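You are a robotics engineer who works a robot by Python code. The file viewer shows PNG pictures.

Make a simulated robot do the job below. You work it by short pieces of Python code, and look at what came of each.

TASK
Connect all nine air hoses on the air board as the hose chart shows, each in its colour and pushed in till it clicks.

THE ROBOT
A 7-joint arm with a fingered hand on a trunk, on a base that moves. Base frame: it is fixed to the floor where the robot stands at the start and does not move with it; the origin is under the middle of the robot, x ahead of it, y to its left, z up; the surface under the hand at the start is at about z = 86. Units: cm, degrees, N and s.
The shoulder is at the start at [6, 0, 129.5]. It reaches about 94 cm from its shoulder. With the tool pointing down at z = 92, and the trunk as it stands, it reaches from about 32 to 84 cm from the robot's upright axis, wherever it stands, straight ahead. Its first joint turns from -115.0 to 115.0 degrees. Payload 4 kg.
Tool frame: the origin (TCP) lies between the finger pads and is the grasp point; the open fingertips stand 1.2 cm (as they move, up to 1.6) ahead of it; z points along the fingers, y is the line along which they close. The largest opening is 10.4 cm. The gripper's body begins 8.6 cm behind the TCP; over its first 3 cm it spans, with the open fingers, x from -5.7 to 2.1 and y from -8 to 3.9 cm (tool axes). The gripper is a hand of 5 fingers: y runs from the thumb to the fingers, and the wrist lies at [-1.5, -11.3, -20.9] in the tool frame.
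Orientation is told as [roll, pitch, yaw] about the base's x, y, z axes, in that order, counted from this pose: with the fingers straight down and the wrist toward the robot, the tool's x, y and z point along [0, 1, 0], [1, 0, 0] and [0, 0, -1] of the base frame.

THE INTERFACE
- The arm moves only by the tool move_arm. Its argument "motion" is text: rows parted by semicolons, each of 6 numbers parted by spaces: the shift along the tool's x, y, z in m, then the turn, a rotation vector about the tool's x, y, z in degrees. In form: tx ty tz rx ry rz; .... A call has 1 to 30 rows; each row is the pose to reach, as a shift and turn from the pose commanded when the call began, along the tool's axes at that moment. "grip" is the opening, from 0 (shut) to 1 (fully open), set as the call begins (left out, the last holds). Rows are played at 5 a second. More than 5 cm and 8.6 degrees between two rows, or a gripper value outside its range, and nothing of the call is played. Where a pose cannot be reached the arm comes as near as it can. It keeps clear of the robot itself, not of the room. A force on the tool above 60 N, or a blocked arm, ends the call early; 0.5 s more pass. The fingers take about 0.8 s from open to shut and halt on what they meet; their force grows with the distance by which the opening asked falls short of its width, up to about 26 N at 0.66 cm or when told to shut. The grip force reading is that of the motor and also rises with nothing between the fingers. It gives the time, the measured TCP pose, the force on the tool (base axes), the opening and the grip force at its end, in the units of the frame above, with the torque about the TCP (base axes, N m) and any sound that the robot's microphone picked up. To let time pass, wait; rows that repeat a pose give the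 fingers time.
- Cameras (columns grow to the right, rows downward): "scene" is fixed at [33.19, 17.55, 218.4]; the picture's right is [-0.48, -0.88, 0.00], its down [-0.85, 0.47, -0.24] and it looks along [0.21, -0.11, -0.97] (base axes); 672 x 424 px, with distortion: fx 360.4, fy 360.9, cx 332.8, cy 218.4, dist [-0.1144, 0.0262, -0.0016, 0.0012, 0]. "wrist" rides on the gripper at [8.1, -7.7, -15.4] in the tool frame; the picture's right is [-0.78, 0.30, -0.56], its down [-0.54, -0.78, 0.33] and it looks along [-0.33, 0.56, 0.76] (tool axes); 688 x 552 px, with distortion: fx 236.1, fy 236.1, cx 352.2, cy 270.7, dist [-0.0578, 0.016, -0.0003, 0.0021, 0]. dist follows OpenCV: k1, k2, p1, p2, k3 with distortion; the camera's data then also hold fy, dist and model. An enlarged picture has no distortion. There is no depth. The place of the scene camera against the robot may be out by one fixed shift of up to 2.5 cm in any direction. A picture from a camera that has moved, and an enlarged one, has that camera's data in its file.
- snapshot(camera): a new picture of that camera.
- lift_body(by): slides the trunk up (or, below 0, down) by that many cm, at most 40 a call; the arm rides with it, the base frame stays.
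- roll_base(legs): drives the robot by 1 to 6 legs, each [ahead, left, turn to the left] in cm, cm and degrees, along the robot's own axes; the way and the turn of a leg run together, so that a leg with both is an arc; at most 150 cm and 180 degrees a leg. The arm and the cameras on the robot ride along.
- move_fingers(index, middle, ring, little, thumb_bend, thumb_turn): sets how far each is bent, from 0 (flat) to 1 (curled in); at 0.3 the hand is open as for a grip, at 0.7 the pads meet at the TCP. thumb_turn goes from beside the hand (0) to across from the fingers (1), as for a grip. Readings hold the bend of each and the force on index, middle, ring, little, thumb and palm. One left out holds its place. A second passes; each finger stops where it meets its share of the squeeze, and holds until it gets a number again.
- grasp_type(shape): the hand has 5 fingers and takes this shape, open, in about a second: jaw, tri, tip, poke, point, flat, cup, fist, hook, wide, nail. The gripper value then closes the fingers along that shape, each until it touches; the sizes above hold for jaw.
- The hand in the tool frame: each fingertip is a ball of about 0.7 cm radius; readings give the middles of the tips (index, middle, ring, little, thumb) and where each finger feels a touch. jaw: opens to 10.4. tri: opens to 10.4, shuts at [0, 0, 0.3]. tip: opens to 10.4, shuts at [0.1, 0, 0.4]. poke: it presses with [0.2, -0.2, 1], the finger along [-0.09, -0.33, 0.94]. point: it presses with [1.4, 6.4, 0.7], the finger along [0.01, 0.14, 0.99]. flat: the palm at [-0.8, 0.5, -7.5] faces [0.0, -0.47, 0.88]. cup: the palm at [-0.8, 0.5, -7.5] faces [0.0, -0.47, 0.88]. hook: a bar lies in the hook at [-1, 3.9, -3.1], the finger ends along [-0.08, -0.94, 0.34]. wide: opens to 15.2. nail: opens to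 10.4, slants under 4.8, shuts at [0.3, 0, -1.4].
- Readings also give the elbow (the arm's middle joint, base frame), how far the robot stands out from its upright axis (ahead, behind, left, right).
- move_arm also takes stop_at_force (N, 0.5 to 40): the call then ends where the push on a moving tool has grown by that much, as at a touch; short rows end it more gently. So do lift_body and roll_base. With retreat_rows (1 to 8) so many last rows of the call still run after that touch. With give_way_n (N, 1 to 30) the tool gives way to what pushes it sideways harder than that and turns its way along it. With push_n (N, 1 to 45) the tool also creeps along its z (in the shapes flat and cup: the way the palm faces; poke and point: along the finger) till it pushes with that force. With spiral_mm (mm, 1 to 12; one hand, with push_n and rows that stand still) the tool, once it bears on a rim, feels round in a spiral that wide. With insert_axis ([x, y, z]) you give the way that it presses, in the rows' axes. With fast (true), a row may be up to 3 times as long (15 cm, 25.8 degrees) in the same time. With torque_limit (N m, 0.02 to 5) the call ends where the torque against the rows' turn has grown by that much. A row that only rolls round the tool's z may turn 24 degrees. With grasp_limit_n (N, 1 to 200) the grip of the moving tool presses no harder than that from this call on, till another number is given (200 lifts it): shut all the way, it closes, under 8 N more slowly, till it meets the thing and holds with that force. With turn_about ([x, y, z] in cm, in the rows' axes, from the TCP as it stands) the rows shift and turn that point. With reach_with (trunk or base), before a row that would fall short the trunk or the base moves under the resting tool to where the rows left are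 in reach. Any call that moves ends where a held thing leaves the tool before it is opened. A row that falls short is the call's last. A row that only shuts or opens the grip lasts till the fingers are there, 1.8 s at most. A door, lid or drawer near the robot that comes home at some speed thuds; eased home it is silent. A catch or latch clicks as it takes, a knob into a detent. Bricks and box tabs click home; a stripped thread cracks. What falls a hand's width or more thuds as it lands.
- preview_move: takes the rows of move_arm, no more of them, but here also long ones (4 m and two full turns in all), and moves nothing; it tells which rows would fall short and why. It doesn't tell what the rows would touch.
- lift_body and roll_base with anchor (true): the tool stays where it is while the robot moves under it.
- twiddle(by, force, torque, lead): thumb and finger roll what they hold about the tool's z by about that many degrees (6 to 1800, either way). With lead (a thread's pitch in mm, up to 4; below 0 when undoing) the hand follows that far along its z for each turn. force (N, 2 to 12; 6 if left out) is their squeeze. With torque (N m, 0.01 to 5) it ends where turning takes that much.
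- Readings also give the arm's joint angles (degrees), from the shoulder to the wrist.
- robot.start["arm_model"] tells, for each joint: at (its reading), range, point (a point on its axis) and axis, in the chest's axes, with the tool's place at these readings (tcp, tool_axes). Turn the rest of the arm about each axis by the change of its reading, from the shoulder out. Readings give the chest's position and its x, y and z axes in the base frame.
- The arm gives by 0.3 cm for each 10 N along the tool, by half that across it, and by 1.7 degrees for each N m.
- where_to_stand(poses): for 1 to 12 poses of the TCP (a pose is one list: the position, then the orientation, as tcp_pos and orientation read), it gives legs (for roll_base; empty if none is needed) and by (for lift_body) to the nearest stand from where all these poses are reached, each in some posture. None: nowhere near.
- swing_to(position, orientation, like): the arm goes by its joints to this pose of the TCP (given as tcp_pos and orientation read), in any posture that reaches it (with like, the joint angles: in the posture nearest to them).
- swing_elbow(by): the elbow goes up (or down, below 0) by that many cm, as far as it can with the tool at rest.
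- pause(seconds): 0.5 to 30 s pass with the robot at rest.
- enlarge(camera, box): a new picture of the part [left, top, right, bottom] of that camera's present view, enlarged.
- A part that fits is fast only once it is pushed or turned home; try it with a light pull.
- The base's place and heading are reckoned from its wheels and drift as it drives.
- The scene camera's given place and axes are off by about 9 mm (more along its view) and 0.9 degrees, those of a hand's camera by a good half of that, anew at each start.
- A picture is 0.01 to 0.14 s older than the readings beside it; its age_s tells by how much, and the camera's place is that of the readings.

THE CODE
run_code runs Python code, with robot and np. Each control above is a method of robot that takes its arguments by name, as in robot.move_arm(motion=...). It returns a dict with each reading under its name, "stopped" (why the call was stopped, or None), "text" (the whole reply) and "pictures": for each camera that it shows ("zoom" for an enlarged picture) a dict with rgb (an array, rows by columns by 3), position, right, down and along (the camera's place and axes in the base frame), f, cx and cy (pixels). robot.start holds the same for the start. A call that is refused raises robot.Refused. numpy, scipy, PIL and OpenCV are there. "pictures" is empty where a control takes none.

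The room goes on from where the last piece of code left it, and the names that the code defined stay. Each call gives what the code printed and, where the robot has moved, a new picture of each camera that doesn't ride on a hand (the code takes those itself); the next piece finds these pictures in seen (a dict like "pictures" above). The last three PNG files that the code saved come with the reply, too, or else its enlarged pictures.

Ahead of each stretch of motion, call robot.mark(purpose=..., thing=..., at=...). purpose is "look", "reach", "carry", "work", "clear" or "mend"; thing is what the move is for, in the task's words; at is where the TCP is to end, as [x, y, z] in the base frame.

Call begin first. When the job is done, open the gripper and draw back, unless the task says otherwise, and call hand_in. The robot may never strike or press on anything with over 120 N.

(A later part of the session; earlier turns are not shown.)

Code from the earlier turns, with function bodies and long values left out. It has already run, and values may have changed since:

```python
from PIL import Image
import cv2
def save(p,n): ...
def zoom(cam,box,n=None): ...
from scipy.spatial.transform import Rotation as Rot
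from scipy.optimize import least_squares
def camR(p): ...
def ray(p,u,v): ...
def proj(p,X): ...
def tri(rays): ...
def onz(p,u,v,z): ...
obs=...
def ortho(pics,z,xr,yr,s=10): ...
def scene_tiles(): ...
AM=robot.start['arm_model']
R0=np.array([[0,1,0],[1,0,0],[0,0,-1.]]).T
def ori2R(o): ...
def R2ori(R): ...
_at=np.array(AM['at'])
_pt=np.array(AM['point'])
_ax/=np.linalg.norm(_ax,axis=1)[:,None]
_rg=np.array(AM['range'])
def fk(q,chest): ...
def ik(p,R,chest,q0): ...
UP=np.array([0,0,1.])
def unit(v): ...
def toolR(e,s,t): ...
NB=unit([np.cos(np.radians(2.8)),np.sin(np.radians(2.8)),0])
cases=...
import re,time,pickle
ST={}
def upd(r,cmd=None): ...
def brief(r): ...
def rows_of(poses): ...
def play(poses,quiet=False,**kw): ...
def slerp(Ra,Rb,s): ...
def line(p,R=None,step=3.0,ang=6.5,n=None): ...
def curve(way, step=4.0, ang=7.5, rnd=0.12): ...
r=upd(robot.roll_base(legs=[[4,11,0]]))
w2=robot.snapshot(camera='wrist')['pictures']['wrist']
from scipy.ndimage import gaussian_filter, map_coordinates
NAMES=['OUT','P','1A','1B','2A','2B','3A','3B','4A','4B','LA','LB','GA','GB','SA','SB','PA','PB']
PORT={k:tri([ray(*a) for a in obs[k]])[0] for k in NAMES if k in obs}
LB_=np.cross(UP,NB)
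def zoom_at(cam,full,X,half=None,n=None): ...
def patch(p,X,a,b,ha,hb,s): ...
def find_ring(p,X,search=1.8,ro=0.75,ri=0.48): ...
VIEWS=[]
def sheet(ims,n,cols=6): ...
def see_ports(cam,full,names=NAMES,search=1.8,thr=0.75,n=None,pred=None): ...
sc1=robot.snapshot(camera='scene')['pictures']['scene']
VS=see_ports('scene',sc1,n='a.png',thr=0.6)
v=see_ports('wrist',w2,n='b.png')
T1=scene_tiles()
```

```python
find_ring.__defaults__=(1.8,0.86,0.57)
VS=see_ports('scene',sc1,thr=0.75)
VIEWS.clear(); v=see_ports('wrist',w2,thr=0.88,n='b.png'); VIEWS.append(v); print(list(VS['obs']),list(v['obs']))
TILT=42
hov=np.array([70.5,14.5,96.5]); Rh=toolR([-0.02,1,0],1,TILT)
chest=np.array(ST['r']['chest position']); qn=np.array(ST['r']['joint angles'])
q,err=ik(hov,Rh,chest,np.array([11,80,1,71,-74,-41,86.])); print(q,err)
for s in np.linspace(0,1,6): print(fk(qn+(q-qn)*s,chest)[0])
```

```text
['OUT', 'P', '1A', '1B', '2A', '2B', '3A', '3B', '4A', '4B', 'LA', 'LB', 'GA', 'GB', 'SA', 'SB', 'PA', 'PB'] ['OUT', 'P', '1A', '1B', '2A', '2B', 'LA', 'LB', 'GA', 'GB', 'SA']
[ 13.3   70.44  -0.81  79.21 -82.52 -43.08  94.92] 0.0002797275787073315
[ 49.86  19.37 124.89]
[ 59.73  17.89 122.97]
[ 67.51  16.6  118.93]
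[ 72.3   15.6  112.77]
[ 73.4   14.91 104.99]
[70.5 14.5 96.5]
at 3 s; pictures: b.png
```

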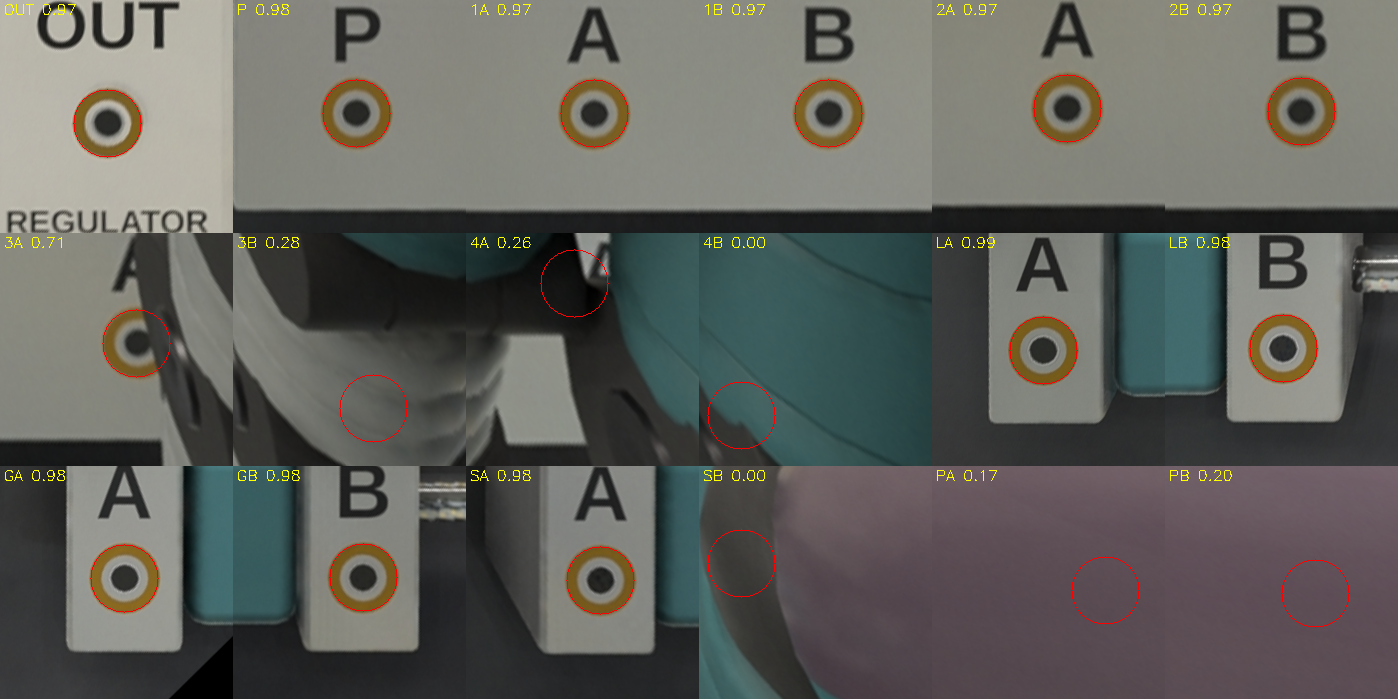

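```python
robot.mark(purpose='reach',thing='yellow hose plug',at=[72,16,87])
r=upd(robot.swing_to(position=hov.tolist(),orientation=R2ori(Rh).tolist(),like=q.tolist())); brief(r)
def wsnap(n=None):
    w=robot.snapshot(camera='wrist')['pictures']['wrist']
    if n: save(w,n)
    return w
w3=wsnap('a.png')
v=see_ports('wrist',w3,thr=0.88,n='b.png'); VIEWS.append(v); print(list(v['obs']))
zp=zoom_at('wrist',w3,[72,16.2,86.7],n='c.png')
```

```text
t 6.7 p [70.4, 14.46, 96.51] o [41.9, 0.2, 1.0] F [-0.7, 0.6, 1.2] w 10.39 gf 0.1 ff [0.1, 0.1, 0.0, 0.1, 0.0, 0.1] q [13.2, 70.2, -1.1, 79.6, -82.0, -43.2, 94.7] stop None []
['LB']
at 7 s; pictures: scene, a.png, b.png, c.png
```

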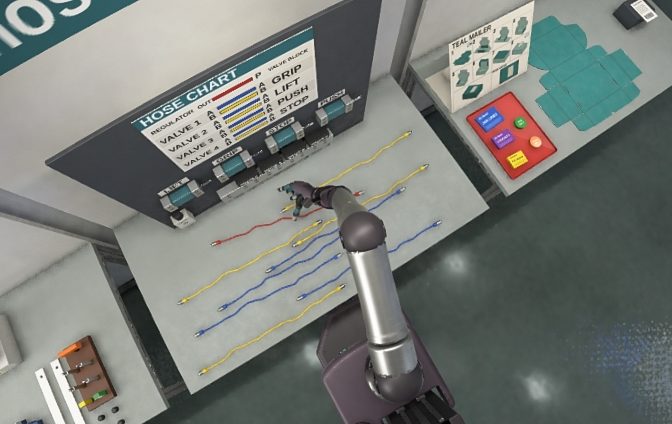

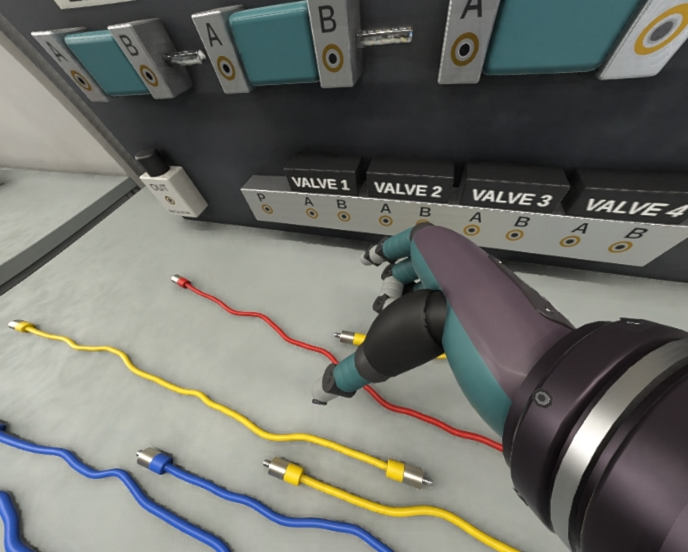

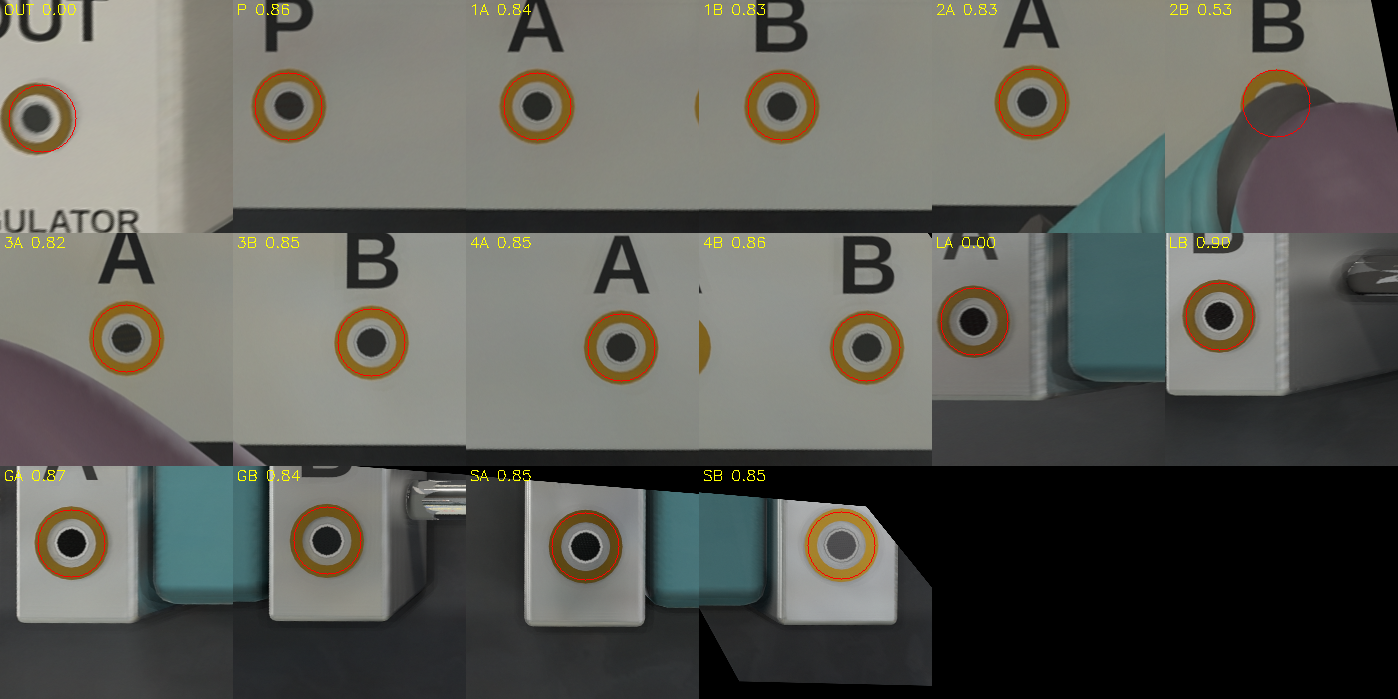

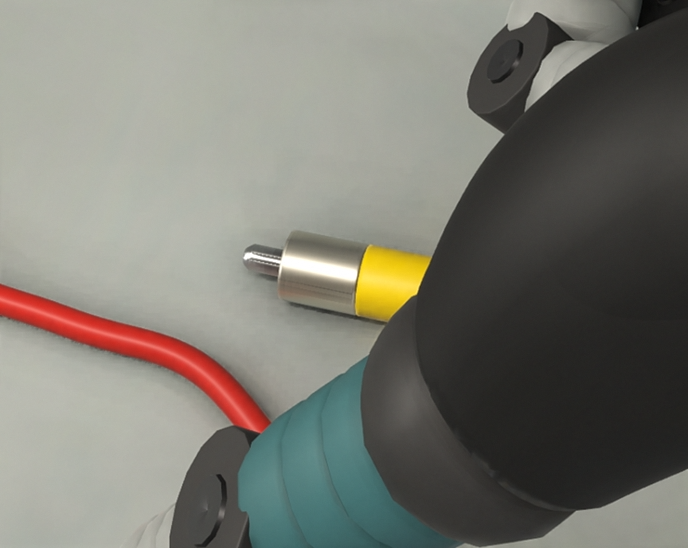

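```python
v=see_ports('wrist',w3,thr=0.8,search=2.2); VIEWS[-1]=v; print(list(v['obs']))
CAL={'wrist':np.zeros(6),'scene':np.zeros(6)}
def corr(pos,R,c): return pos+R@c[3:], R@Rot.from_rotvec(np.radians(c[:3])).as_matrix()
def fix(p,cam='wrist'):
    q=dict(p); pos,R=corr(np.array(p['position'],float),camR(p),CAL[cam]); q['position']=pos; q['right'],q['down'],q['along']=R.T; return q
GRP={k:(0 if k=='OUT' else 2 if k[0] in 'LGS' or k in('PA','PB') else 1) for k in NAMES}
EXTRA=[]   # (camera-frame ray, point in camera's given frame, sigma)
def BA(views,verbose=True):
    global NB,LB_
    n=len(NAMES);nv=len(views); eps=sorted(set(v.get('ep',0) for v in views)); ne=len(eps)
    def unpack(x):
        psi=np.radians(x[0]);N=np.array([np.cos(psi),np.sin(psi),0]);L=np.cross(UP,N)
        P={k:N*x[1+GRP[k]]+UP*x[4+GRP[k]]+L*x[7+i] for i,k in enumerate(NAMES)}
        o=7+n; return N,P,x[o:o+6],x[o+6:o+12],x[o+12:o+12+6*nv].reshape(nv,6),x[o+12+6*nv:].reshape(ne,3)
    def res(x,split=False):
        N,P,cw,cs,pv,pe=unpack(x);out=[];per=[]
        for v,d in zip(views,pv):
            pos,R=corr(*corr(v['pos'],v['R'],CAL0 if False else (cw if v['cam']=='wrist' else cs)),d)
            j=eps.index(v.get('ep',0))
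            if v['cam']=='wrist' and j!=ne-1:
                Rz=Rot.from_euler('z',pe[j,2],degrees=True).as_matrix(); c0=np.array([85,10,0.]); pos=Rz@(pos-c0)+c0+[pe[j,0],pe[j,1],0]; R=Rz@R
            ks=list(v['obs'])
            if not ks: per.append(0); continue
            c=(np.array([P[k] for k in ks])-pos)@R; c/=np.linalg.norm(c,axis=1)[:,None]
            e=(c-np.array([v['obs'][k] for k in ks])).ravel()/0.0005; out.append(e); per.append(np.sqrt(np.mean(e**2)))
        for d,X,sg in EXTRA:
            c=Rot.from_rotvec(np.radians(cw[:3])).as_matrix().T@(X-cw[3:]); out.append((c-d*(c@d))/sg)
        out+= [cw[:3]/0.5,cw[3:]/0.4,cs[:3]/0.9,cs[3:]/2,(pv[:,:3]/0.06).ravel(),(pv[:,3:]/0.03).ravel(),pe.ravel()/1.0]
        return per if split else np.concatenate(out)
    psi=np.degrees(np.arctan2(NB[1],NB[0]))
    x0=np.r_[psi,[np.mean([PORT[k]@NB for k in NAMES if GRP[k]==g]) for g in range(3)],[np.mean([PORT[k][2] for k in NAMES if GRP[k]==g]) for g in range(3)],[PORT[k]@LB_ for k in NAMES],CAL['wrist'],CAL['scene'],np.zeros(6*nv+3*ne)]
    s=least_squares(res,x0,loss='soft_l1',f_scale=2)
    N,P,cw,cs,pv,pe=unpack(s.x); NB=N;LB_=np.cross(UP,N);PORT.update(P);CAL['wrist']=cw.copy();CAL['scene']=cs.copy()
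    if verbose:
        sd=np.sqrt(np.diag(np.linalg.inv(s.jac.T@s.jac)))
        print('psi,depths,heights',s.x[:7],'sd',sd[:7]);print('lat',s.x[7:7+n]);print('wrist',cw,'sd',sd[7+n:13+n],'scene',cs);print('rms',np.round(res(s.x,True),1))
        if ne>1: print('epochs',pe)
    return s
s=BA([VS]+VIEWS); print(PORT)
```

```text
['OUT', 'P', '1A', '1B', '2A', '3A', '3B', '4A', '4B', 'LA', 'LB', 'GA', 'GB', 'SA', 'SB']
psi,depths,heights [  2.96  84.84  84.84  84.84  94.08  94.09 109.47] sd [0.21 0.42 0.41 0.41 0.15 0.14 0.13]
lat [ 45.75  27.38  20.62  16.25  10.99   6.61   1.36  -3.01  -8.27 -12.64  43.67  33.94  24.79  15.06   5.92  -3.81 -12.97 -22.71]
wrist [-0.36  0.04 -0.14 -0.18  0.04  0.21] sd [0.14 0.1  0.17 0.25 0.33 0.27] scene [-0.37 -0.23 -0.18  1.08  0.31  0.97]
rms [0.1 0.1 0.1]
{'OUT': array([82.36, 50.06, 94.08]), 'P': array([83.31, 31.71, 94.09]), '1A': array([83.66, 24.97, 94.09]), '1B': array([83.88, 20.6 , 94.09]), '2A': array([84.16, 15.35, 94.09]), '2B': array([84.38, 10.98, 94.09]), '3A': array([84.65,  5.73, 94.09]), '3B': array([84.88,  1.37, 94.09]), '4A': array([85.15, -3.89, 94.09]), 'LA': array([ 82.47,  47.99, 109.47]), 'LB': array([ 82.98,  38.26, 109.47]), 'GA': array([ 83.45,  29.13, 109.47]), 'GB': array([ 83.95,  19.41, 109.47]), 'SA': array([ 84.42,  10.29, 109.47]), 'SB': array([ 84.92,   0.57, 109.47]), 'PA': array([ 85.39,  -8.58, 109.47]), '4B': array([85.37, -8.25, 94.09]), 'PB': array([ 85.9 , -18.31, 109.47])}
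at 7 s; pictures: 085_zoom.png, 086_zoom.png, 087_zoom.png
```

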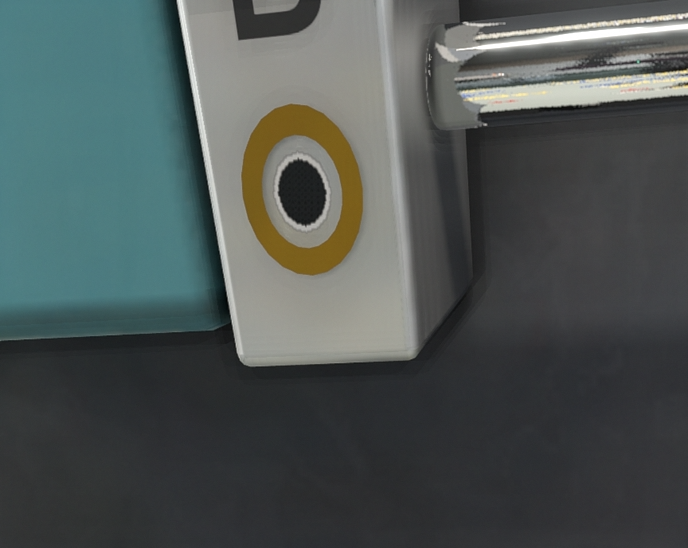

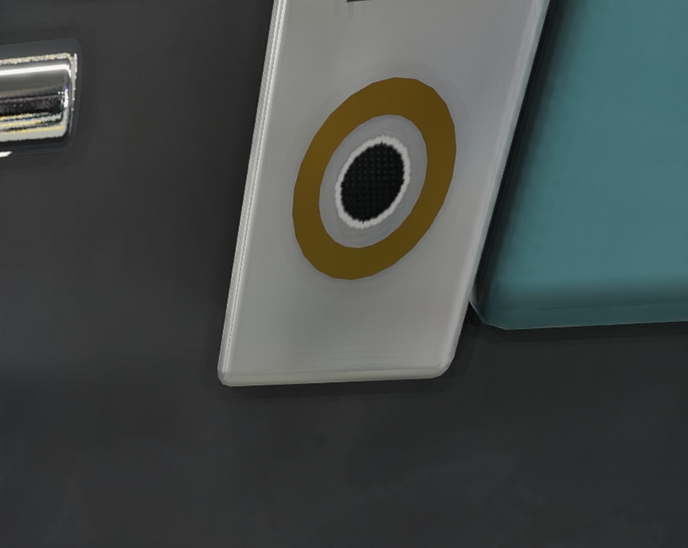

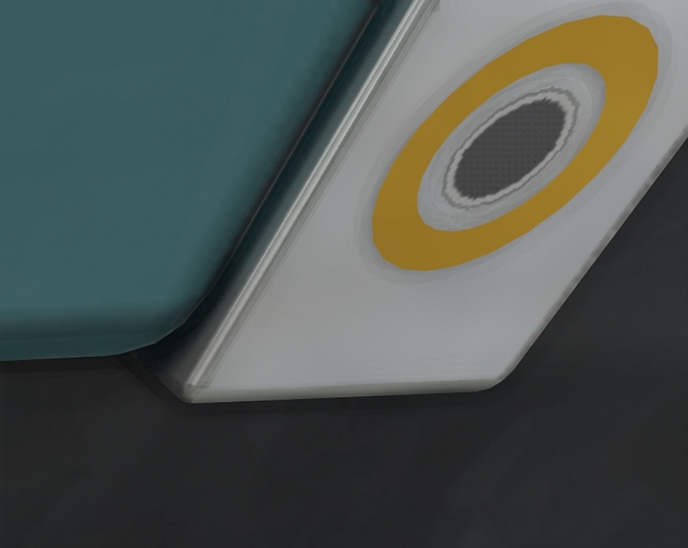

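```python
from scipy.optimize import minimize
DIM=dict(R=0.7,ls=1.6,lc=1.4,rp=0.29,lp=0.9)
def pin_proj(p,X):
    c=(X-p['position'])@camR(p); return np.stack([p['f']*c[:,0]/c[:,2]+p['cx'],p['f']*c[:,1]/c[:,2]+p['cy']],1)
def plug_edges(p,C,e,D=None):
    D=D or DIM;R,ls,lc,rp,lp=D['R'],D['ls'],D['lc'],D['rp'],D['lp']
    c=p['position']-C; ce=c@e; cp=c-ce*e; d=np.linalg.norm(cp); a=cp/d; b=np.cross(e,a)
    P=[];T=[]
    th=np.arccos(min(R/d,1))
    for sg in(1,-1):
        n=np.cos(th)*a+sg*np.sin(th)*b; s=np.linspace(-lc+.08,ls-.08,26)
        P.append(C+R*n+s[:,None]*e);T.append(np.tile(e,(26,1)))
    for s,full in((ls,ce>ls),(0,False),(-lc,ce<-lc)):
        ph=np.linspace(-np.pi,np.pi,26,endpoint=False) if full else np.linspace(-th*.95,th*.95,15)
        P.append(C+s*e+R*(np.cos(ph)[:,None]*a+np.sin(ph)[:,None]*b));T.append(-np.sin(ph)[:,None]*a+np.cos(ph)[:,None]*b)
    pp=[];tt=[]
    th2=np.arccos(rp/d)
    for sg in(1,-1):
        n=np.cos(th2)*a+sg*np.sin(th2)*b; s=np.linspace(ls+.05,ls+lp-rp,6)
        pp.append(C+rp*n+s[:,None]*e);tt.append(np.tile(e,(6,1)))
    S=C+(ls+lp-rp)*e; v=unit(p['position']-S); e2=unit(e-v*(e@v)); ph=np.linspace(-1.35,1.35,11)
    pp.append(S+rp*(np.cos(ph)[:,None]*e2+np.sin(ph)[:,None]*b));tt.append(-np.sin(ph)[:,None]*e2+np.cos(ph)[:,None]*b)
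    pp=np.vstack(pp);tt=np.vstack(tt);w=np.ones(len(pp))
    if ce<ls:
        sp=(pp-C)@e; k=(sp-ls)/(sp-ce); Q=pp+(p['position']-pp)*k[:,None]-(C+ls*e); w=np.clip((np.linalg.norm(Q,axis=1)-R)/0.06,0,1)
    P=np.vstack(P);W=np.r_[np.ones(len(P)),w];P=np.vstack([P,pp]);T=np.vstack(T+[tt])
    uv=pin_proj(p,P);t=pin_proj(p,P+0.01*T)-uv;t/=np.linalg.norm(t,axis=1)[:,None]+1e-12
    return uv,np.stack([-t[:,1],t[:,0]],1),W,P
def grads(p,sg):
    key='g%.2f'%sg
    if key not in p:
        f=np.sqrt(p['rgb'].astype(np.float32)+5)*16; f=cv2.GaussianBlur(f,(0,0),0.9)
        gx=cv2.Sobel(f,cv2.CV_32F,1,0)/8;gy=cv2.Sobel(f,cv2.CV_32F,0,1)/8
        J=np.stack([(gx*gx).sum(2),(gx*gy).sum(2),(gy*gy).sum(2)],2); m=np.sqrt(J[...,0]+J[...,2])+1e-6
        J=J/(m**2)[...,None]*(m/(m+14))[...,None]
        p[key]=cv2.GaussianBlur(J,(0,0),sg)*np.sqrt(1+(sg/1.3)**2)
    return p[key]
def escore(p,C,e,sg,D=None,occ=None):
    uv,n,W,P=plug_edges(p,C,e,D);J=grads(p,sg)
    if occ is not None: W=W*occ(p,P)
    j=np.stack([map_coordinates(J[...,i],[uv[:,1],uv[:,0]],order=1) for i in range(3)],1)
    a=j[:,0]*n[:,0]**2+2*j[:,1]*n[:,0]*n[:,1]+j[:,2]*n[:,1]**2
    return ((a-0.6*(j[:,0]+j[:,2]-a))*W).sum()/len(W)
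def draw_plug(p,C,e,D=None,crop=True,k=2):
    uv,n,W,_=plug_edges(p,C,e,D); im=cv2.resize(p['rgb'],None,fx=k,fy=k,interpolation=cv2.INTER_CUBIC)
    for (u,v),w in zip(uv,W):
        if w>0.3: cv2.circle(im,(int(round((u+.5)*k-.5)),int(round((v+.5)*k-.5))),1,(0,255,0),-1)
    if crop:
        c=uv.mean(0)*k; h=int(max(np.ptp(uv,axis=0).max()*k*0.8,100)); im=im[max(0,int(c[1]-h)):int(c[1]+h),max(0,int(c[0]-h)):int(c[0]+h)]
    return np.ascontiguousarray(im)
def dirv(yaw,pit=0): y,p=np.radians([yaw,pit]); return np.array([np.cos(y)*np.cos(p),np.sin(y)*np.cos(p),np.sin(p)])
def nm(f,x0,st,it=400):
    x0=np.array(x0,float); return minimize(f,x0,method='Nelder-Mead',options=dict(initial_simplex=np.vstack([x0,x0+np.diag(st)]),xatol=1e-3,fatol=1e-5,maxfev=it)).x
sc2=robot.snapshot(camera='scene')['pictures']['scene']
zpf=fix(zp)
# table height from plug tips seen in the two calibrated views
zb1=fix(zoom_at('wrist',w3,[58.3,18,86.7],n='b.png')); zs1=fix(zoom_at('scene',sc2,[59.4,18,86.7],half=40,n='c.png'),'scene')
for z in (86,86.7,87.4): print(z,onz(zpf,243,258,z),onz(zpf,362,280,z))
C=onz(zpf,365,280,86.7)
def f(x): 
    D=dict(R=x[3],ls=x[4],lc=1.4,rp=x[5],lp=x[6]); return -escore(zpf,np.r_[x[:2],86.7],dirv(x[2]),sg,D)
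x=np.r_[C[:2],92,0.7,1.6,0.29,0.9]
for sg in(5,2.5,1.2): x=nm(f,x,[.1,.1,3,.03,.1,.02,.05],800); print(x,f(x))
Image.fromarray(draw_plug(zpf,np.r_[x[:2],86.7],dirv(x[2]),dict(R=x[3],ls=x[4],lc=1.4,rp=x[5],lp=x[6]),k=3)).save('a.png')
```

```text
86 [71.74 18.69 86.  ] [71.98 16.15 86.  ]
86.7 [71.51 18.48 86.7 ] [71.75 16.   86.7 ]
87.4 [71.29 18.27 87.4 ] [71.52 15.85 87.4 ]
[71.73 16.04 96.74  0.67  1.51  0.18  0.89] -0.7017545445273209
[71.75 16.01 96.62  0.68  1.55  0.17  0.91] -0.5271228626657567
[71.76 15.99 95.49  0.67  1.57  0.16  0.94] -0.406736912862073
at 7 s; pictures: b.png, c.png, a.png
```

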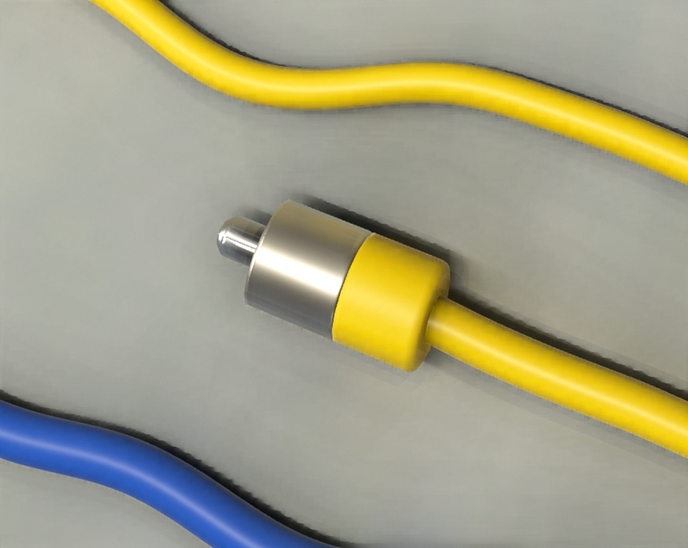

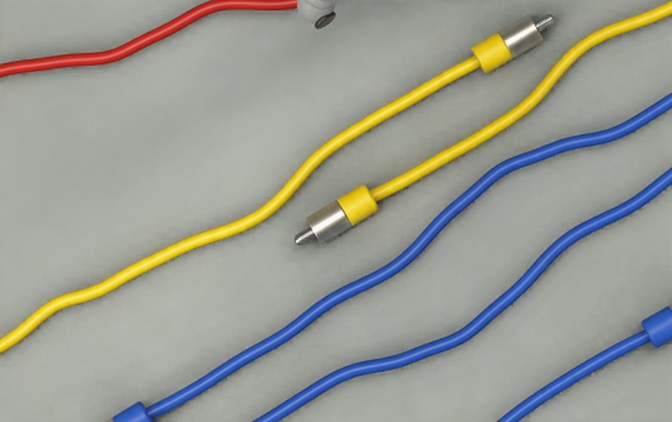

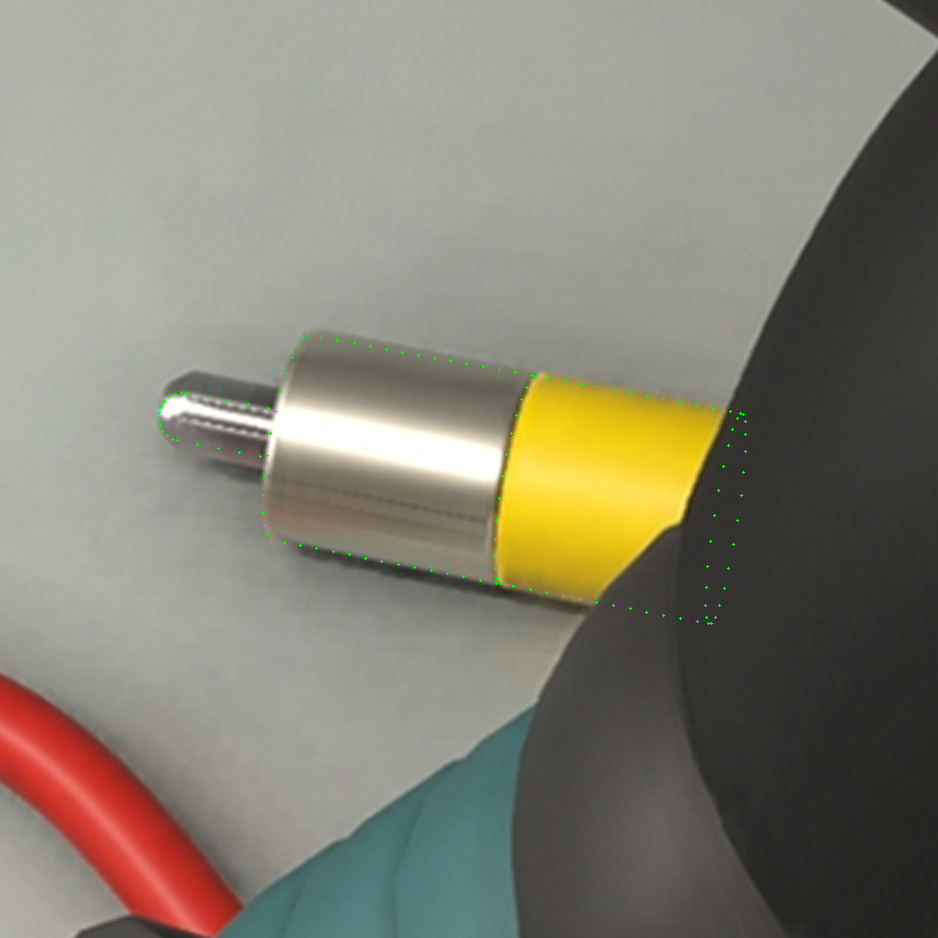

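```python
DIM.update(R=0.675,ls=1.57,lc=1.35,rp=0.27,lp=0.93)
def fit_table(pics,C,yaw,z=None,free=False,sgs=(5,2.5,1.2),occ=None,wide=0.0):
    def pose(x): return np.r_[x[:2],x[3] if z is None else z],dirv(x[2],x[4] if free else 0)
    def f(x): return -sum(escore(p,*pose(x),sg*min(1,max(0.35,p['f']/np.linalg.norm(p['position']-C)/50)) if sg>1.5 else sg,occ=occ) for p in pics)/len(pics)
    x=np.r_[C[:2],yaw,C[2],0.]
    sg=sgs[0]
    if wide:
        g=np.arange(-wide,wide+.01,0.2); cand=[x+[a,b,c,0,0] for a in g for b in g for c in(-8,0,8)]; x=min(cand,key=f)
    for sg in sgs: x=nm(f,x,[.12,.12,3,.12,2],500)
    return pose(x)+(x[2],-f(x))
Cw=fit_table([zb1],onz(zb1,392,300,86.7)*1.0+[0,0.4,0],90,z=86.7,wide=0.8); Cs=fit_table([zs1],onz(zs1,343,211,86.7),90,z=86.7,wide=0.4)
print(Cw,Cs)
X,e=tri([(zb1['position'],unit(Cw[0]-zb1['position'])),(zs1['position'],unit(Cs[0]-zs1['position']))]); print(X,e)
ims=[draw_plug(zb1,*Cw[:2]),draw_plug(zs1,*Cs[:2],k=4)]
# far plugs give a better baseline
for nme,P0,yw in [('RL',[73.2,44.5,86.7],80),('Y2L',[59.4,64.7,86.7],90),('B1L',[54.4,30.8,86.7],90)]:
    a=fix(zoom_at('wrist',w3,P0)); b=fix(zoom_at('scene',sc2,P0,half=40),'scene')
    Cs=fit_table([b],np.array(P0),yw,z=86.7,wide=1.0); Cw=fit_table([a],Cs[0],Cs[2],z=86.7,wide=1.6)
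    X,e=tri([(a['position'],unit(Cw[0]-a['position'])),(b['position'],unit(Cs[0]-b['position']))]); print(nme,Cw,Cs,X,e)
    ims+=[draw_plug(a,*Cw[:2]),draw_plug(b,*Cs[:2],k=4)]
sheet([cv2.resize(i,(330,330)) for i in ims],'a.png',4)
```

```text
(array([58.07, 17.98, 86.7 ]), array([-0.05,  1.  ,  0.  ]), np.float64(93.12789680884582), np.float64(0.4999638506861297)) (array([58.08, 17.93, 86.7 ]), array([-0.06,  1.  ,  0.  ]), np.float64(93.26259954485639), np.float64(0.4401059980274201))
[58.08 17.94 86.78] [np.float64(0.017351776807017587), np.float64(0.017351776807020974)]
RL (array([72.63, 44.77, 86.7 ]), array([0.15, 0.99, 0.  ]), np.float64(81.1141163620508), np.float64(0.4685546725408478)) (array([72.6 , 44.62, 86.7 ]), array([0.15, 0.99, 0.  ]), np.float64(81.21368433861554), np.float64(0.4642407392840056)) [72.57 44.6  86.83] [np.float64(0.009316866958065233), np.float64(0.00931686695805781)]
Y2L (array([59.03, 64.87, 86.7 ]), array([-0.04,  1.  ,  0.  ]), np.float64(92.30750094750519), np.float64(0.4695880603277194)) (array([59.07, 64.65, 86.7 ]), array([-0.04,  1.  ,  0.  ]), np.float64(92.52614309714846), np.float64(0.45402703974820047)) [59.05 64.6  86.83] [np.float64(0.001597921458926968), np.float64(0.0015979214589100748)]
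B1L (array([54.2 , 30.93, 86.7 ]), array([-0.06,  1.  ,  0.  ]), np.float64(93.32092126695875), np.float64(0.4403237219809367)) (array([54.25, 30.85, 86.7 ]), array([-0.06,  1.  ,  0.  ]), np.float64(93.2590070460011), np.float64(0.45099688571132845)) [54.24 30.84 86.81] [np.float64(0.00036273569057601005), np.float64(0.00036273569056997646)]
at 7 s; pictures: a.png
```

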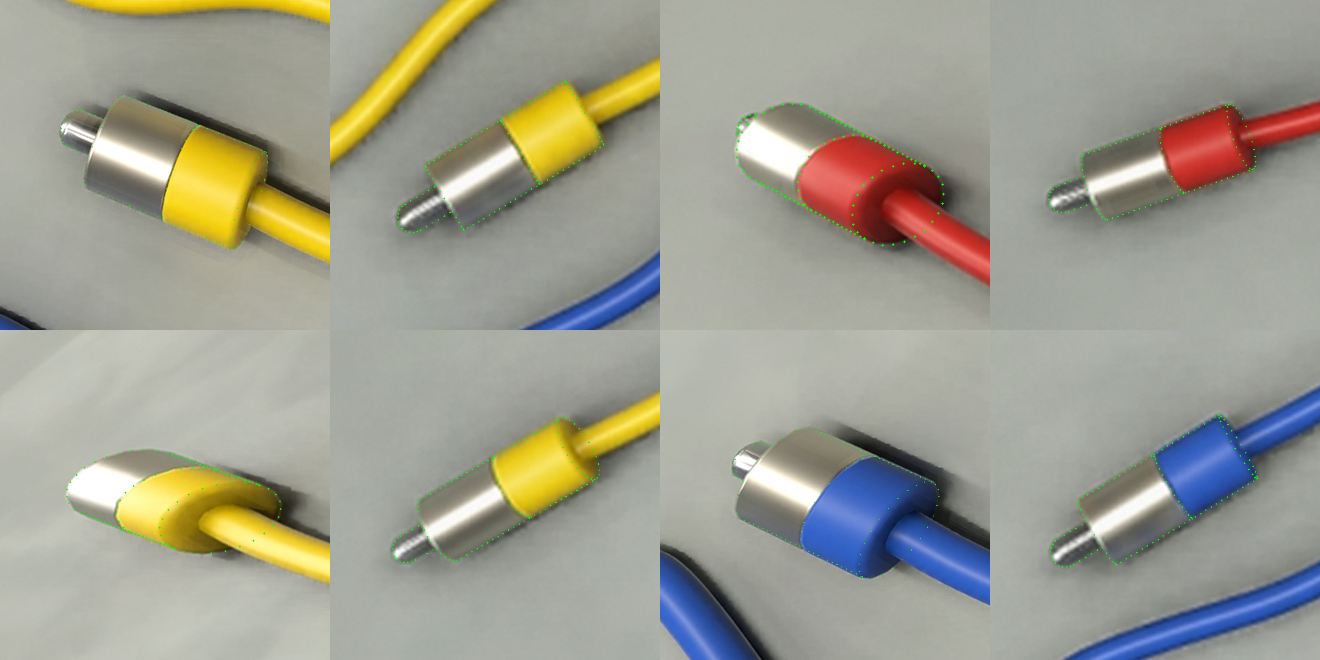

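```python
ZP=86.81
C,e,yw,sc_=fit_table([zpf],np.array([71.73,16.0,ZP]),94,z=ZP,sgs=(2.5,1.2)); print(C,yw,sc_)
PIN=np.array([0.1,0,0.4])
Rg=toolR(e,1,TILT); pg=C-Rg@PIN
r=play(line(pg+[0,0,1.8],Rg,step=1.6),grip=0.3); print(r['fingertips'],r['bend'])
w4=wsnap('a.png'); v=see_ports('wrist',fix(w4),thr=0.88,search=0.8,n='c.png'); v['pos'],v['R']=np.array(w4['position']),camR(w4); print(list(v['obs']))
z4=fix(zoom_at('wrist',w4,C,n='b.png'))
```

```text
[71.73 15.97 86.81] 94.76011981611921 0.4215790869797203
t 8.4 p [71.9, 15.81, 88.8] o [42.2, -0.2, 5.1] F [-0.7, 0.1, 0.6] w 2.92 gf 0.1 ff [0.0, 0.1, 0.0, 0.1, 0.0, 0.0] q [11.9, 83.7, -1.5, 65.5, -84.5, -45.0, 95.6] stop None ["joints allow a turn about the tool's z of: [50.0, -60.0]"]
[[0.08, 1.9, 0.35], [-0.93, -0.42, -4.68], [-2.61, -0.74, -5.5], [-3.57, -0.8, -6.17], [0.0, -1.93, 0.24]] [0.61, 0.93, 0.95, 0.97, 0.59, 1.0]
['P', '1A', '1B', '2A', '2B', '3A', '3B']
at 8 s; pictures: scene, a.png, c.png, b.png
```

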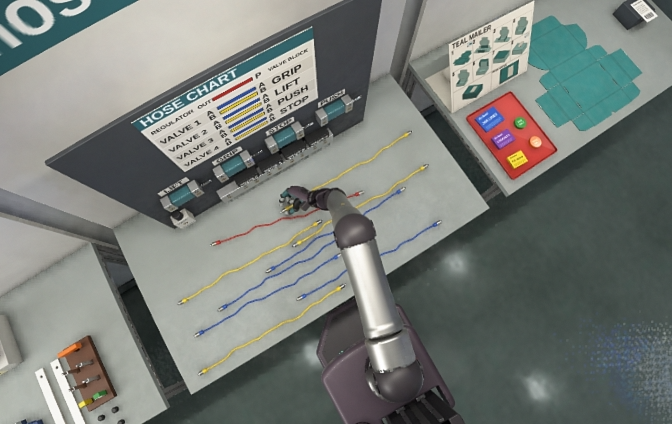

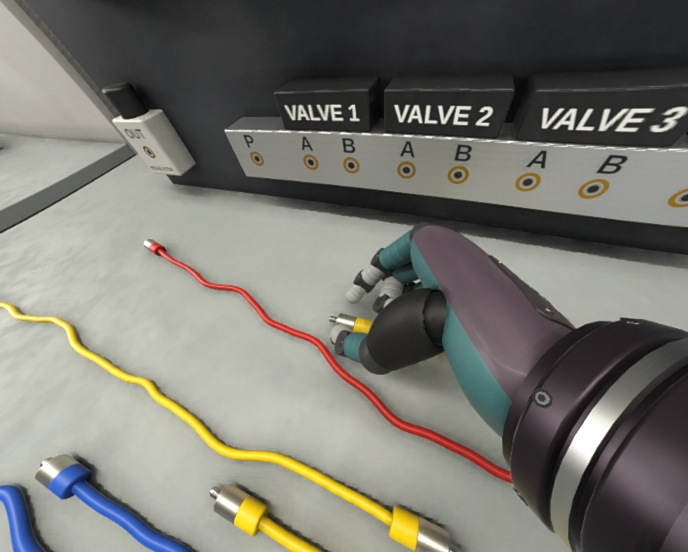

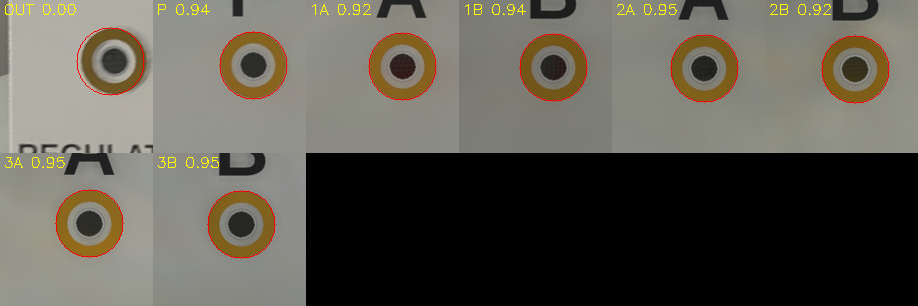

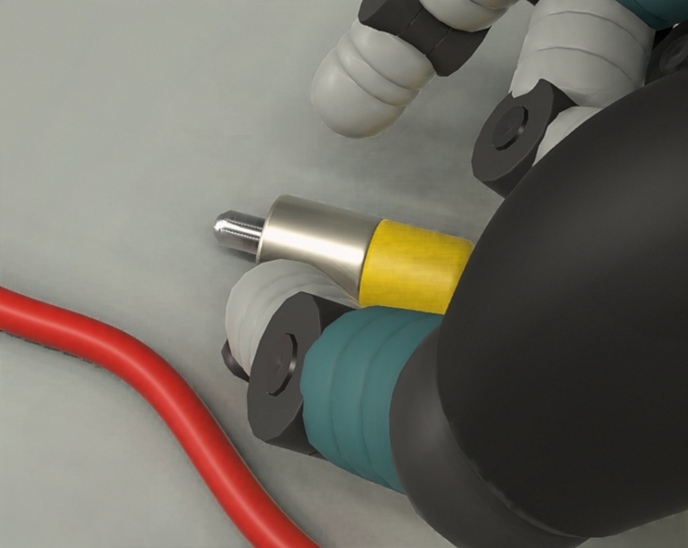

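```python
def see_ports(cam,full,names=NAMES,search=0.9,thr=0.88,n=None,ep=None):
    out={};ims=[];h,w=full['rgb'].shape[:2];zs=[];ff=fix(full,cam)
    for k in names:
        X=PORT[k]; c=(X-ff['position'])@camR(ff)
        if c[2]<0.5*np.linalg.norm(c) or (X-ff['position'])@NB<0.2*np.linalg.norm(c): continue
        u,v=proj(ff,X)
        if not(8<u<w-8 and 8<v<h-8): continue
        z=None
        for zz in zs:
            q=proj(zz,np.array([X+a*LB_+b*UP for a in(-1.5,1.5) for b in(-1.5,1.5)]))
            if (q>0).all() and (q[:,0]<zz['rgb'].shape[1]).all() and (q[:,1]<zz['rgb'].shape[0]).all(): z=zz;break
        if z is None: z=fix(zoom_at(cam,ff,X),cam); zs.append(z)
        Xf,sc,vis=find_ring(z,X,search,0.85,0.555)
        cv2.putText(vis,'%s %.2f'%(k,sc),(3,14),0,0.5,(255,255,0),1); ims.append(vis)
        if sc>thr: out[k]=camR(ff).T@unit(Xf-ff['position'])
    if n: sheet(ims,n,9)
    return dict(cam=cam,pos=np.array(full['position'],float),R=camR(full),obs=out,ep=EP if ep is None else ep)
EP=0
v=see_ports('wrist',w4,search=1.1,n='c.png'); VIEWS.append(v); print(list(v['obs']))
s=BA([VS]+VIEWS)
z4raw=zoom_at('wrist',w4,C); z4=fix(z4raw)
def circ_overlay(p,Xs,rad,k=2):
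    im=cv2.resize(p['rgb'],None,fx=k,fy=k,interpolation=cv2.INTER_CUBIC)
    for X in Xs:
        v=unit(X-p['position']);a=unit(np.cross(v,UP));b=np.cross(v,a);ph=np.linspace(0,2*np.pi,50)
        for u,vv in pin_proj(p,X+rad*(np.cos(ph)[:,None]*a+np.sin(ph)[:,None]*b)): cv2.circle(im,(int((u+.5)*k),int((vv+.5)*k)),1,(255,0,0),-1)
    return im
ft=np.array(ST['r']['fingertips']); Xs=[ST['p']+ST['R']@ft[i] for i in(0,4)]
Image.fromarray(circ_overlay(z4,Xs,0.7)).save('a.png')
print(fit_table([z4],C,yw,z=ZP,sgs=(2.5,1.2)))
```

```text
['OUT', 'P', '1A', '1B', '2A', '2B', '3A', '3B']
psi,depths,heights [  2.9   85.39  85.4   85.37  93.9   93.89 109.38] sd [0.2  0.4  0.4  0.4  0.14 0.13 0.13]
lat [ 45.91  27.44  20.64  16.24  10.95   6.55   1.26  -3.14  -8.45 -12.85  43.8   34.01  24.83  15.04   5.85  -3.94 -13.15 -22.95]
wrist [-0.32  0.02 -0.12 -0.   -0.22  0.39] sd [0.12 0.1  0.17 0.22 0.32 0.25] scene [-0.29 -0.26 -0.11  1.09  0.12  0.55]
rms [0.1 0.1 0.2 0.2]
(array([71.73, 15.75, 86.81]), array([-0.03,  1.  ,  0.  ]), np.float64(91.54465237672662), np.float64(0.16608348323189712))
at 8 s; pictures: c.png, a.png
```

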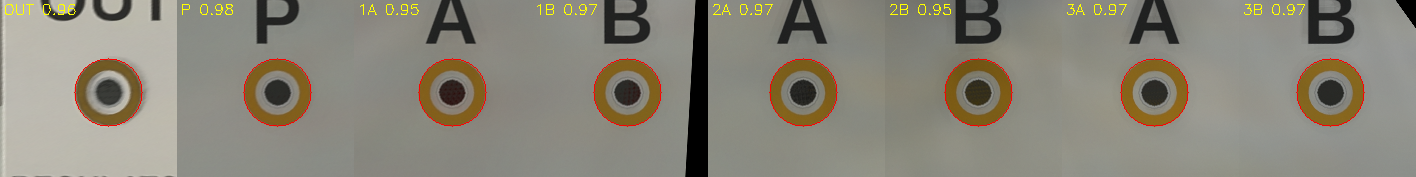

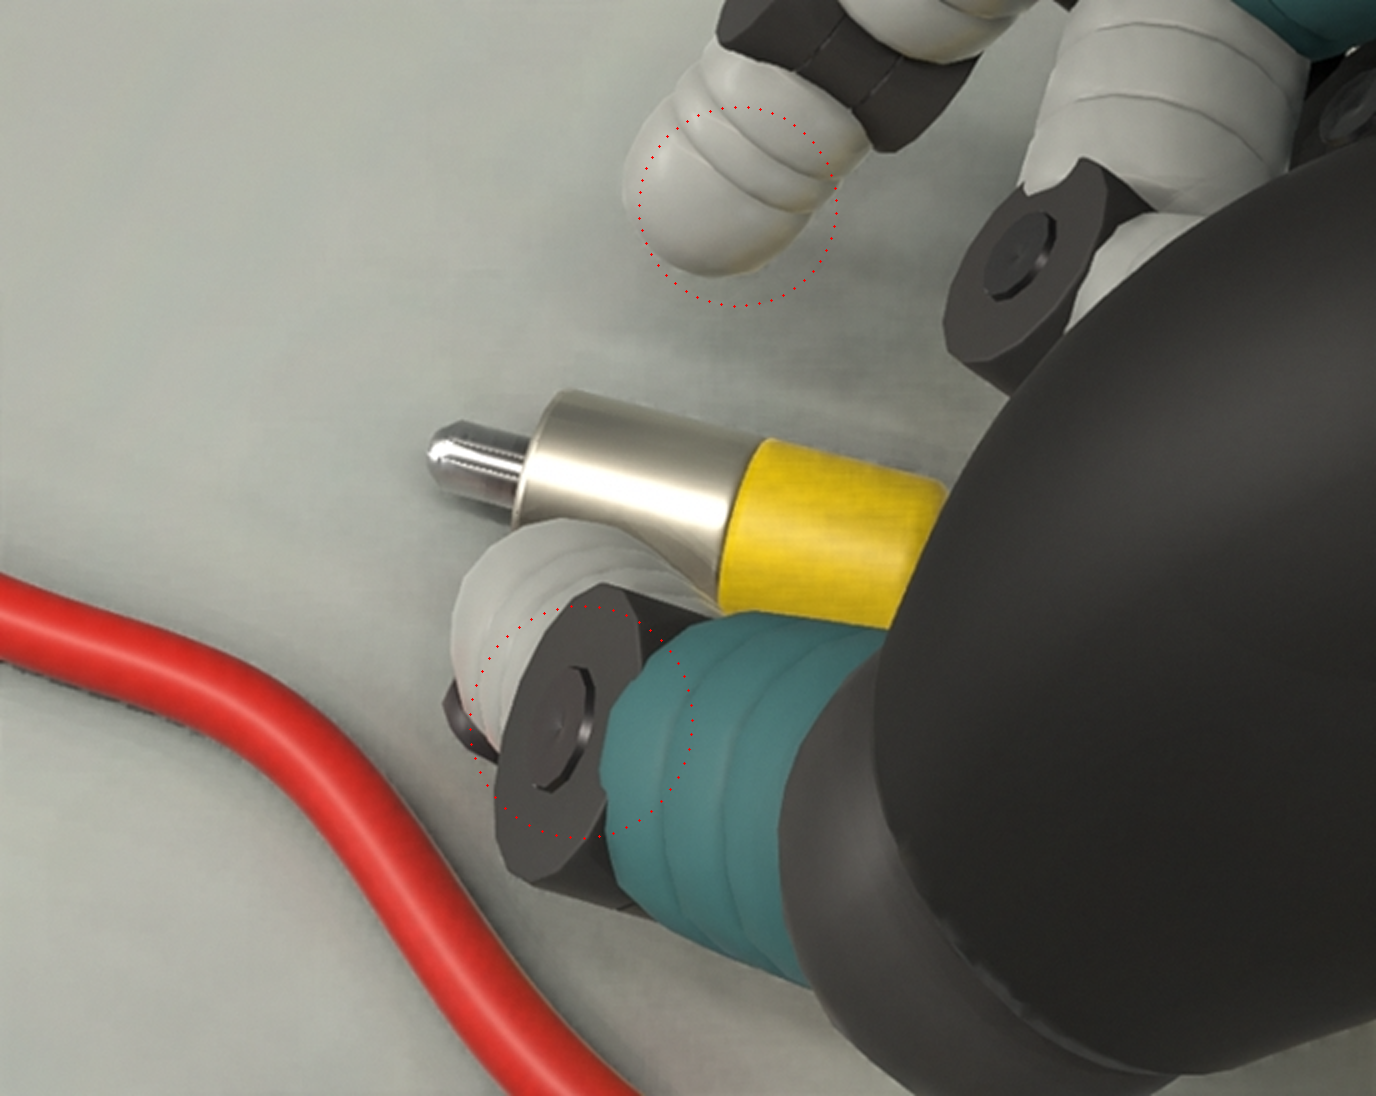

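```python
def cray(p,u,v): return unit([(u-p['cx'])/p['f'],(v-p['cy'])/p['f'],1])
EXTRA.append((cray(z4raw,718/2-.25,181/2-.25),camR(z4raw).T@(Xs[0]-z4raw['position']),0.05))
s=BA([VS]+VIEWS)
z4=fix(z4raw); zpf=fix(zp)
zsc=fix(zoom_at('scene',sc2,[59.4,18,86.7],half=40),'scene')
def refix(p,cam='wrist'): return fix({k:v for k,v in p.items()},cam)
zb1r=zoom_at('wrist',w4,[58.1,18,86.8]); zb1=fix(zb1r)
for z in (86.4,86.7,87.0):
    a=fit_table([zpf],np.r_[C[:2],z],yw,z=z,wide=0.6); b=fit_table([z4],np.r_[C[:2],z],yw,z=z,wide=0.6); print(z,a[0],a[2:],b[0],b[2:])
    c=fit_table([zb1],np.r_[58.1,18,z],93,z=z,wide=0.6); d=fit_table([zsc],np.r_[58.1,18,z],93,z=z,wide=0.6); print('   ',c[0],c[2:],d[0],d[2:])
sheet([draw_plug(zpf,*a[:2]),draw_plug(z4,*b[:2]),circ_overlay(z4,Xs,0.7,1)],'a.png')
```

```text
psi,depths,heights [  2.92  85.29  85.31  85.29  93.85  93.84 109.38] sd [0.2  0.12 0.12 0.11 0.13 0.13 0.12]
lat [ 45.79  27.27  20.46  16.05  10.74   6.33   1.03  -3.38  -8.71 -13.12  43.68  33.87  24.66  14.84   5.63  -4.19 -13.42 -23.25]
wrist [-0.37  0.   -0.13  0.13 -0.08  0.26] sd [0.11 0.1  0.17 0.06 0.06 0.16] scene [-0.33 -0.23 -0.14  1.28  0.05  0.23]
rms [0.1 0.1 0.2 0.2]
86.4 [72.07 15.83 86.4 ] (np.float64(94.84066122938482), np.float64(0.42102110898500905)) [72.23 15.68 86.4 ] (np.float64(94.86457556556626), np.float64(0.3608040847083234))
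    [58.42 17.7  86.4 ] (np.float64(93.21710477093055), np.float64(0.41829813459274634)) [58.36 17.69 86.4 ] (np.float64(93.22574584317111), np.float64(0.43573364527704944))
86.7 [71.97 15.75 86.7 ] (np.float64(94.77994863910737), np.float64(0.4233500370785065)) [72.11 15.58 86.7 ] (np.float64(94.71921971310103), np.float64(0.3422484123659942))
    [58.51 17.57 86.7 ] (np.float64(93.17656794500022), np.float64(0.45662004320041066)) [58.3  17.68 86.7 ] (np.float64(93.09092937130674), np.float64(0.437071045602061))
87.0 [71.87 15.67 87.  ] (np.float64(94.58375762371068), np.float64(0.4164335186785726)) [71.97 15.48 87.  ] (np.float64(94.41626856573353), np.float64(0.3180063384318802))
    [58.61 17.44 87.  ] (np.float64(93.03156819605516), np.float64(0.4596517220115761)) [58.24 17.68 87.  ] (np.float64(93.13361758593675), np.float64(0.4382472631240653))
at 8 s; pictures: none, as the robot has not moved
```

```python
def sync(): ST['cp'],ST['cR']=ST['p'].copy(),ST['R'].copy()
sync()
C=np.array([72.17,15.66,86.5]); e=dirv(94.8); Rg=toolR(e,1,TILT); PIN=np.array([0.05,0,0.32]); pg=C-Rg@PIN
ps=line(pg+[0,0,0.5],Rg,n=2)+[(pg+[0,0,h],Rg) for h in (0.25,0.05,-0.1,-0.25,-0.4)]
r=play(ps,stop_at_force=2.0); print(r['text'])
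w5=wsnap(); z5=fix(zoom_at('wrist',w5,C,n='b.png'))
print(ST['p']+ST['R']@np.array(r['fingertips'][0]),ST['p']+ST['R']@np.array(r['fingertips'][4]))
```

```text
t 10.0 p [72.14, 15.3, 87.19] o [42.1, 0.1, 4.5] F [0.7, 0.7, 0.3] w 3.16 gf 0.1 ff [0.1, 0.0, 0.0, 0.0, 0.6, 0.0] q [12.1, 86.4, -1.7, 62.6, -84.4, -45.0, 96.0] stop stopped in row 4: the force on the tool changed by as much as was asked; the commanded pose now lies on the row's line, as far along as the tool got ['touch: [-, -, -, -, [-0.5, -2.52, 1.11]]', "joints allow a turn about the tool's z of: [50.0, -50.0]", "stopped in row 4: the force on the tool changed by as much as was asked; the commanded pose now lies on the row's line, as far along as the tool got"]
t: 10.0
tcp_pos: [72.14, 15.3, 87.19]
orientation: [42.1, 0.1, 4.5]
contact_force: [0.7, 0.7, 0.3]
ft_torque: [-0.02, -0.01, -0.02]
width: 3.16
grasp_force: 0.1
shape: tip
bend: [0.57, 0.93, 0.95, 0.96, 0.57, 1.0]
finger forces: [0.1, 0.0, 0.0, 0.0, 0.6, 0.0]
fingertips: [[-0.01, 2.31, 0.36], [-0.93, -0.42, -4.68], [-2.61, -0.74, -5.5], [-3.63, -0.78, -6.11], [0.11, -2.4, 0.18]]
touch: [-, -, -, -, [-0.5, -2.52, 1.11]]
joint angles: [12.1, 86.4, -1.7, 62.6, -84.4, -45.0, 96.0]
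elbow: [44.33, 3.85, 131.52]
joints allow a turn about the tool's z of: [50.0, -50.0]
trunk travel left (down, up): [-87.6, 11.4]
robot x, y, heading: [4.46, 11.12, -0.2]
stands out: [72.7, 27.6, 27.6, 27.6]
chest position: [4.5, 11.35, 129.58]
chest axes: [[1.0, 0.0007, -0.0022], [-0.0007, 1.0, -0.0002], [0.0022, 0.0002, 1.0]]
stopped in row 4: the force on the tool changed by as much as was asked; the commanded pose now lies on the row's line, as far along as the tool got
[74.42 15.71 86.91] [69.73 15.31 87.13]
at 10 s; pictures: scene, b.png
```

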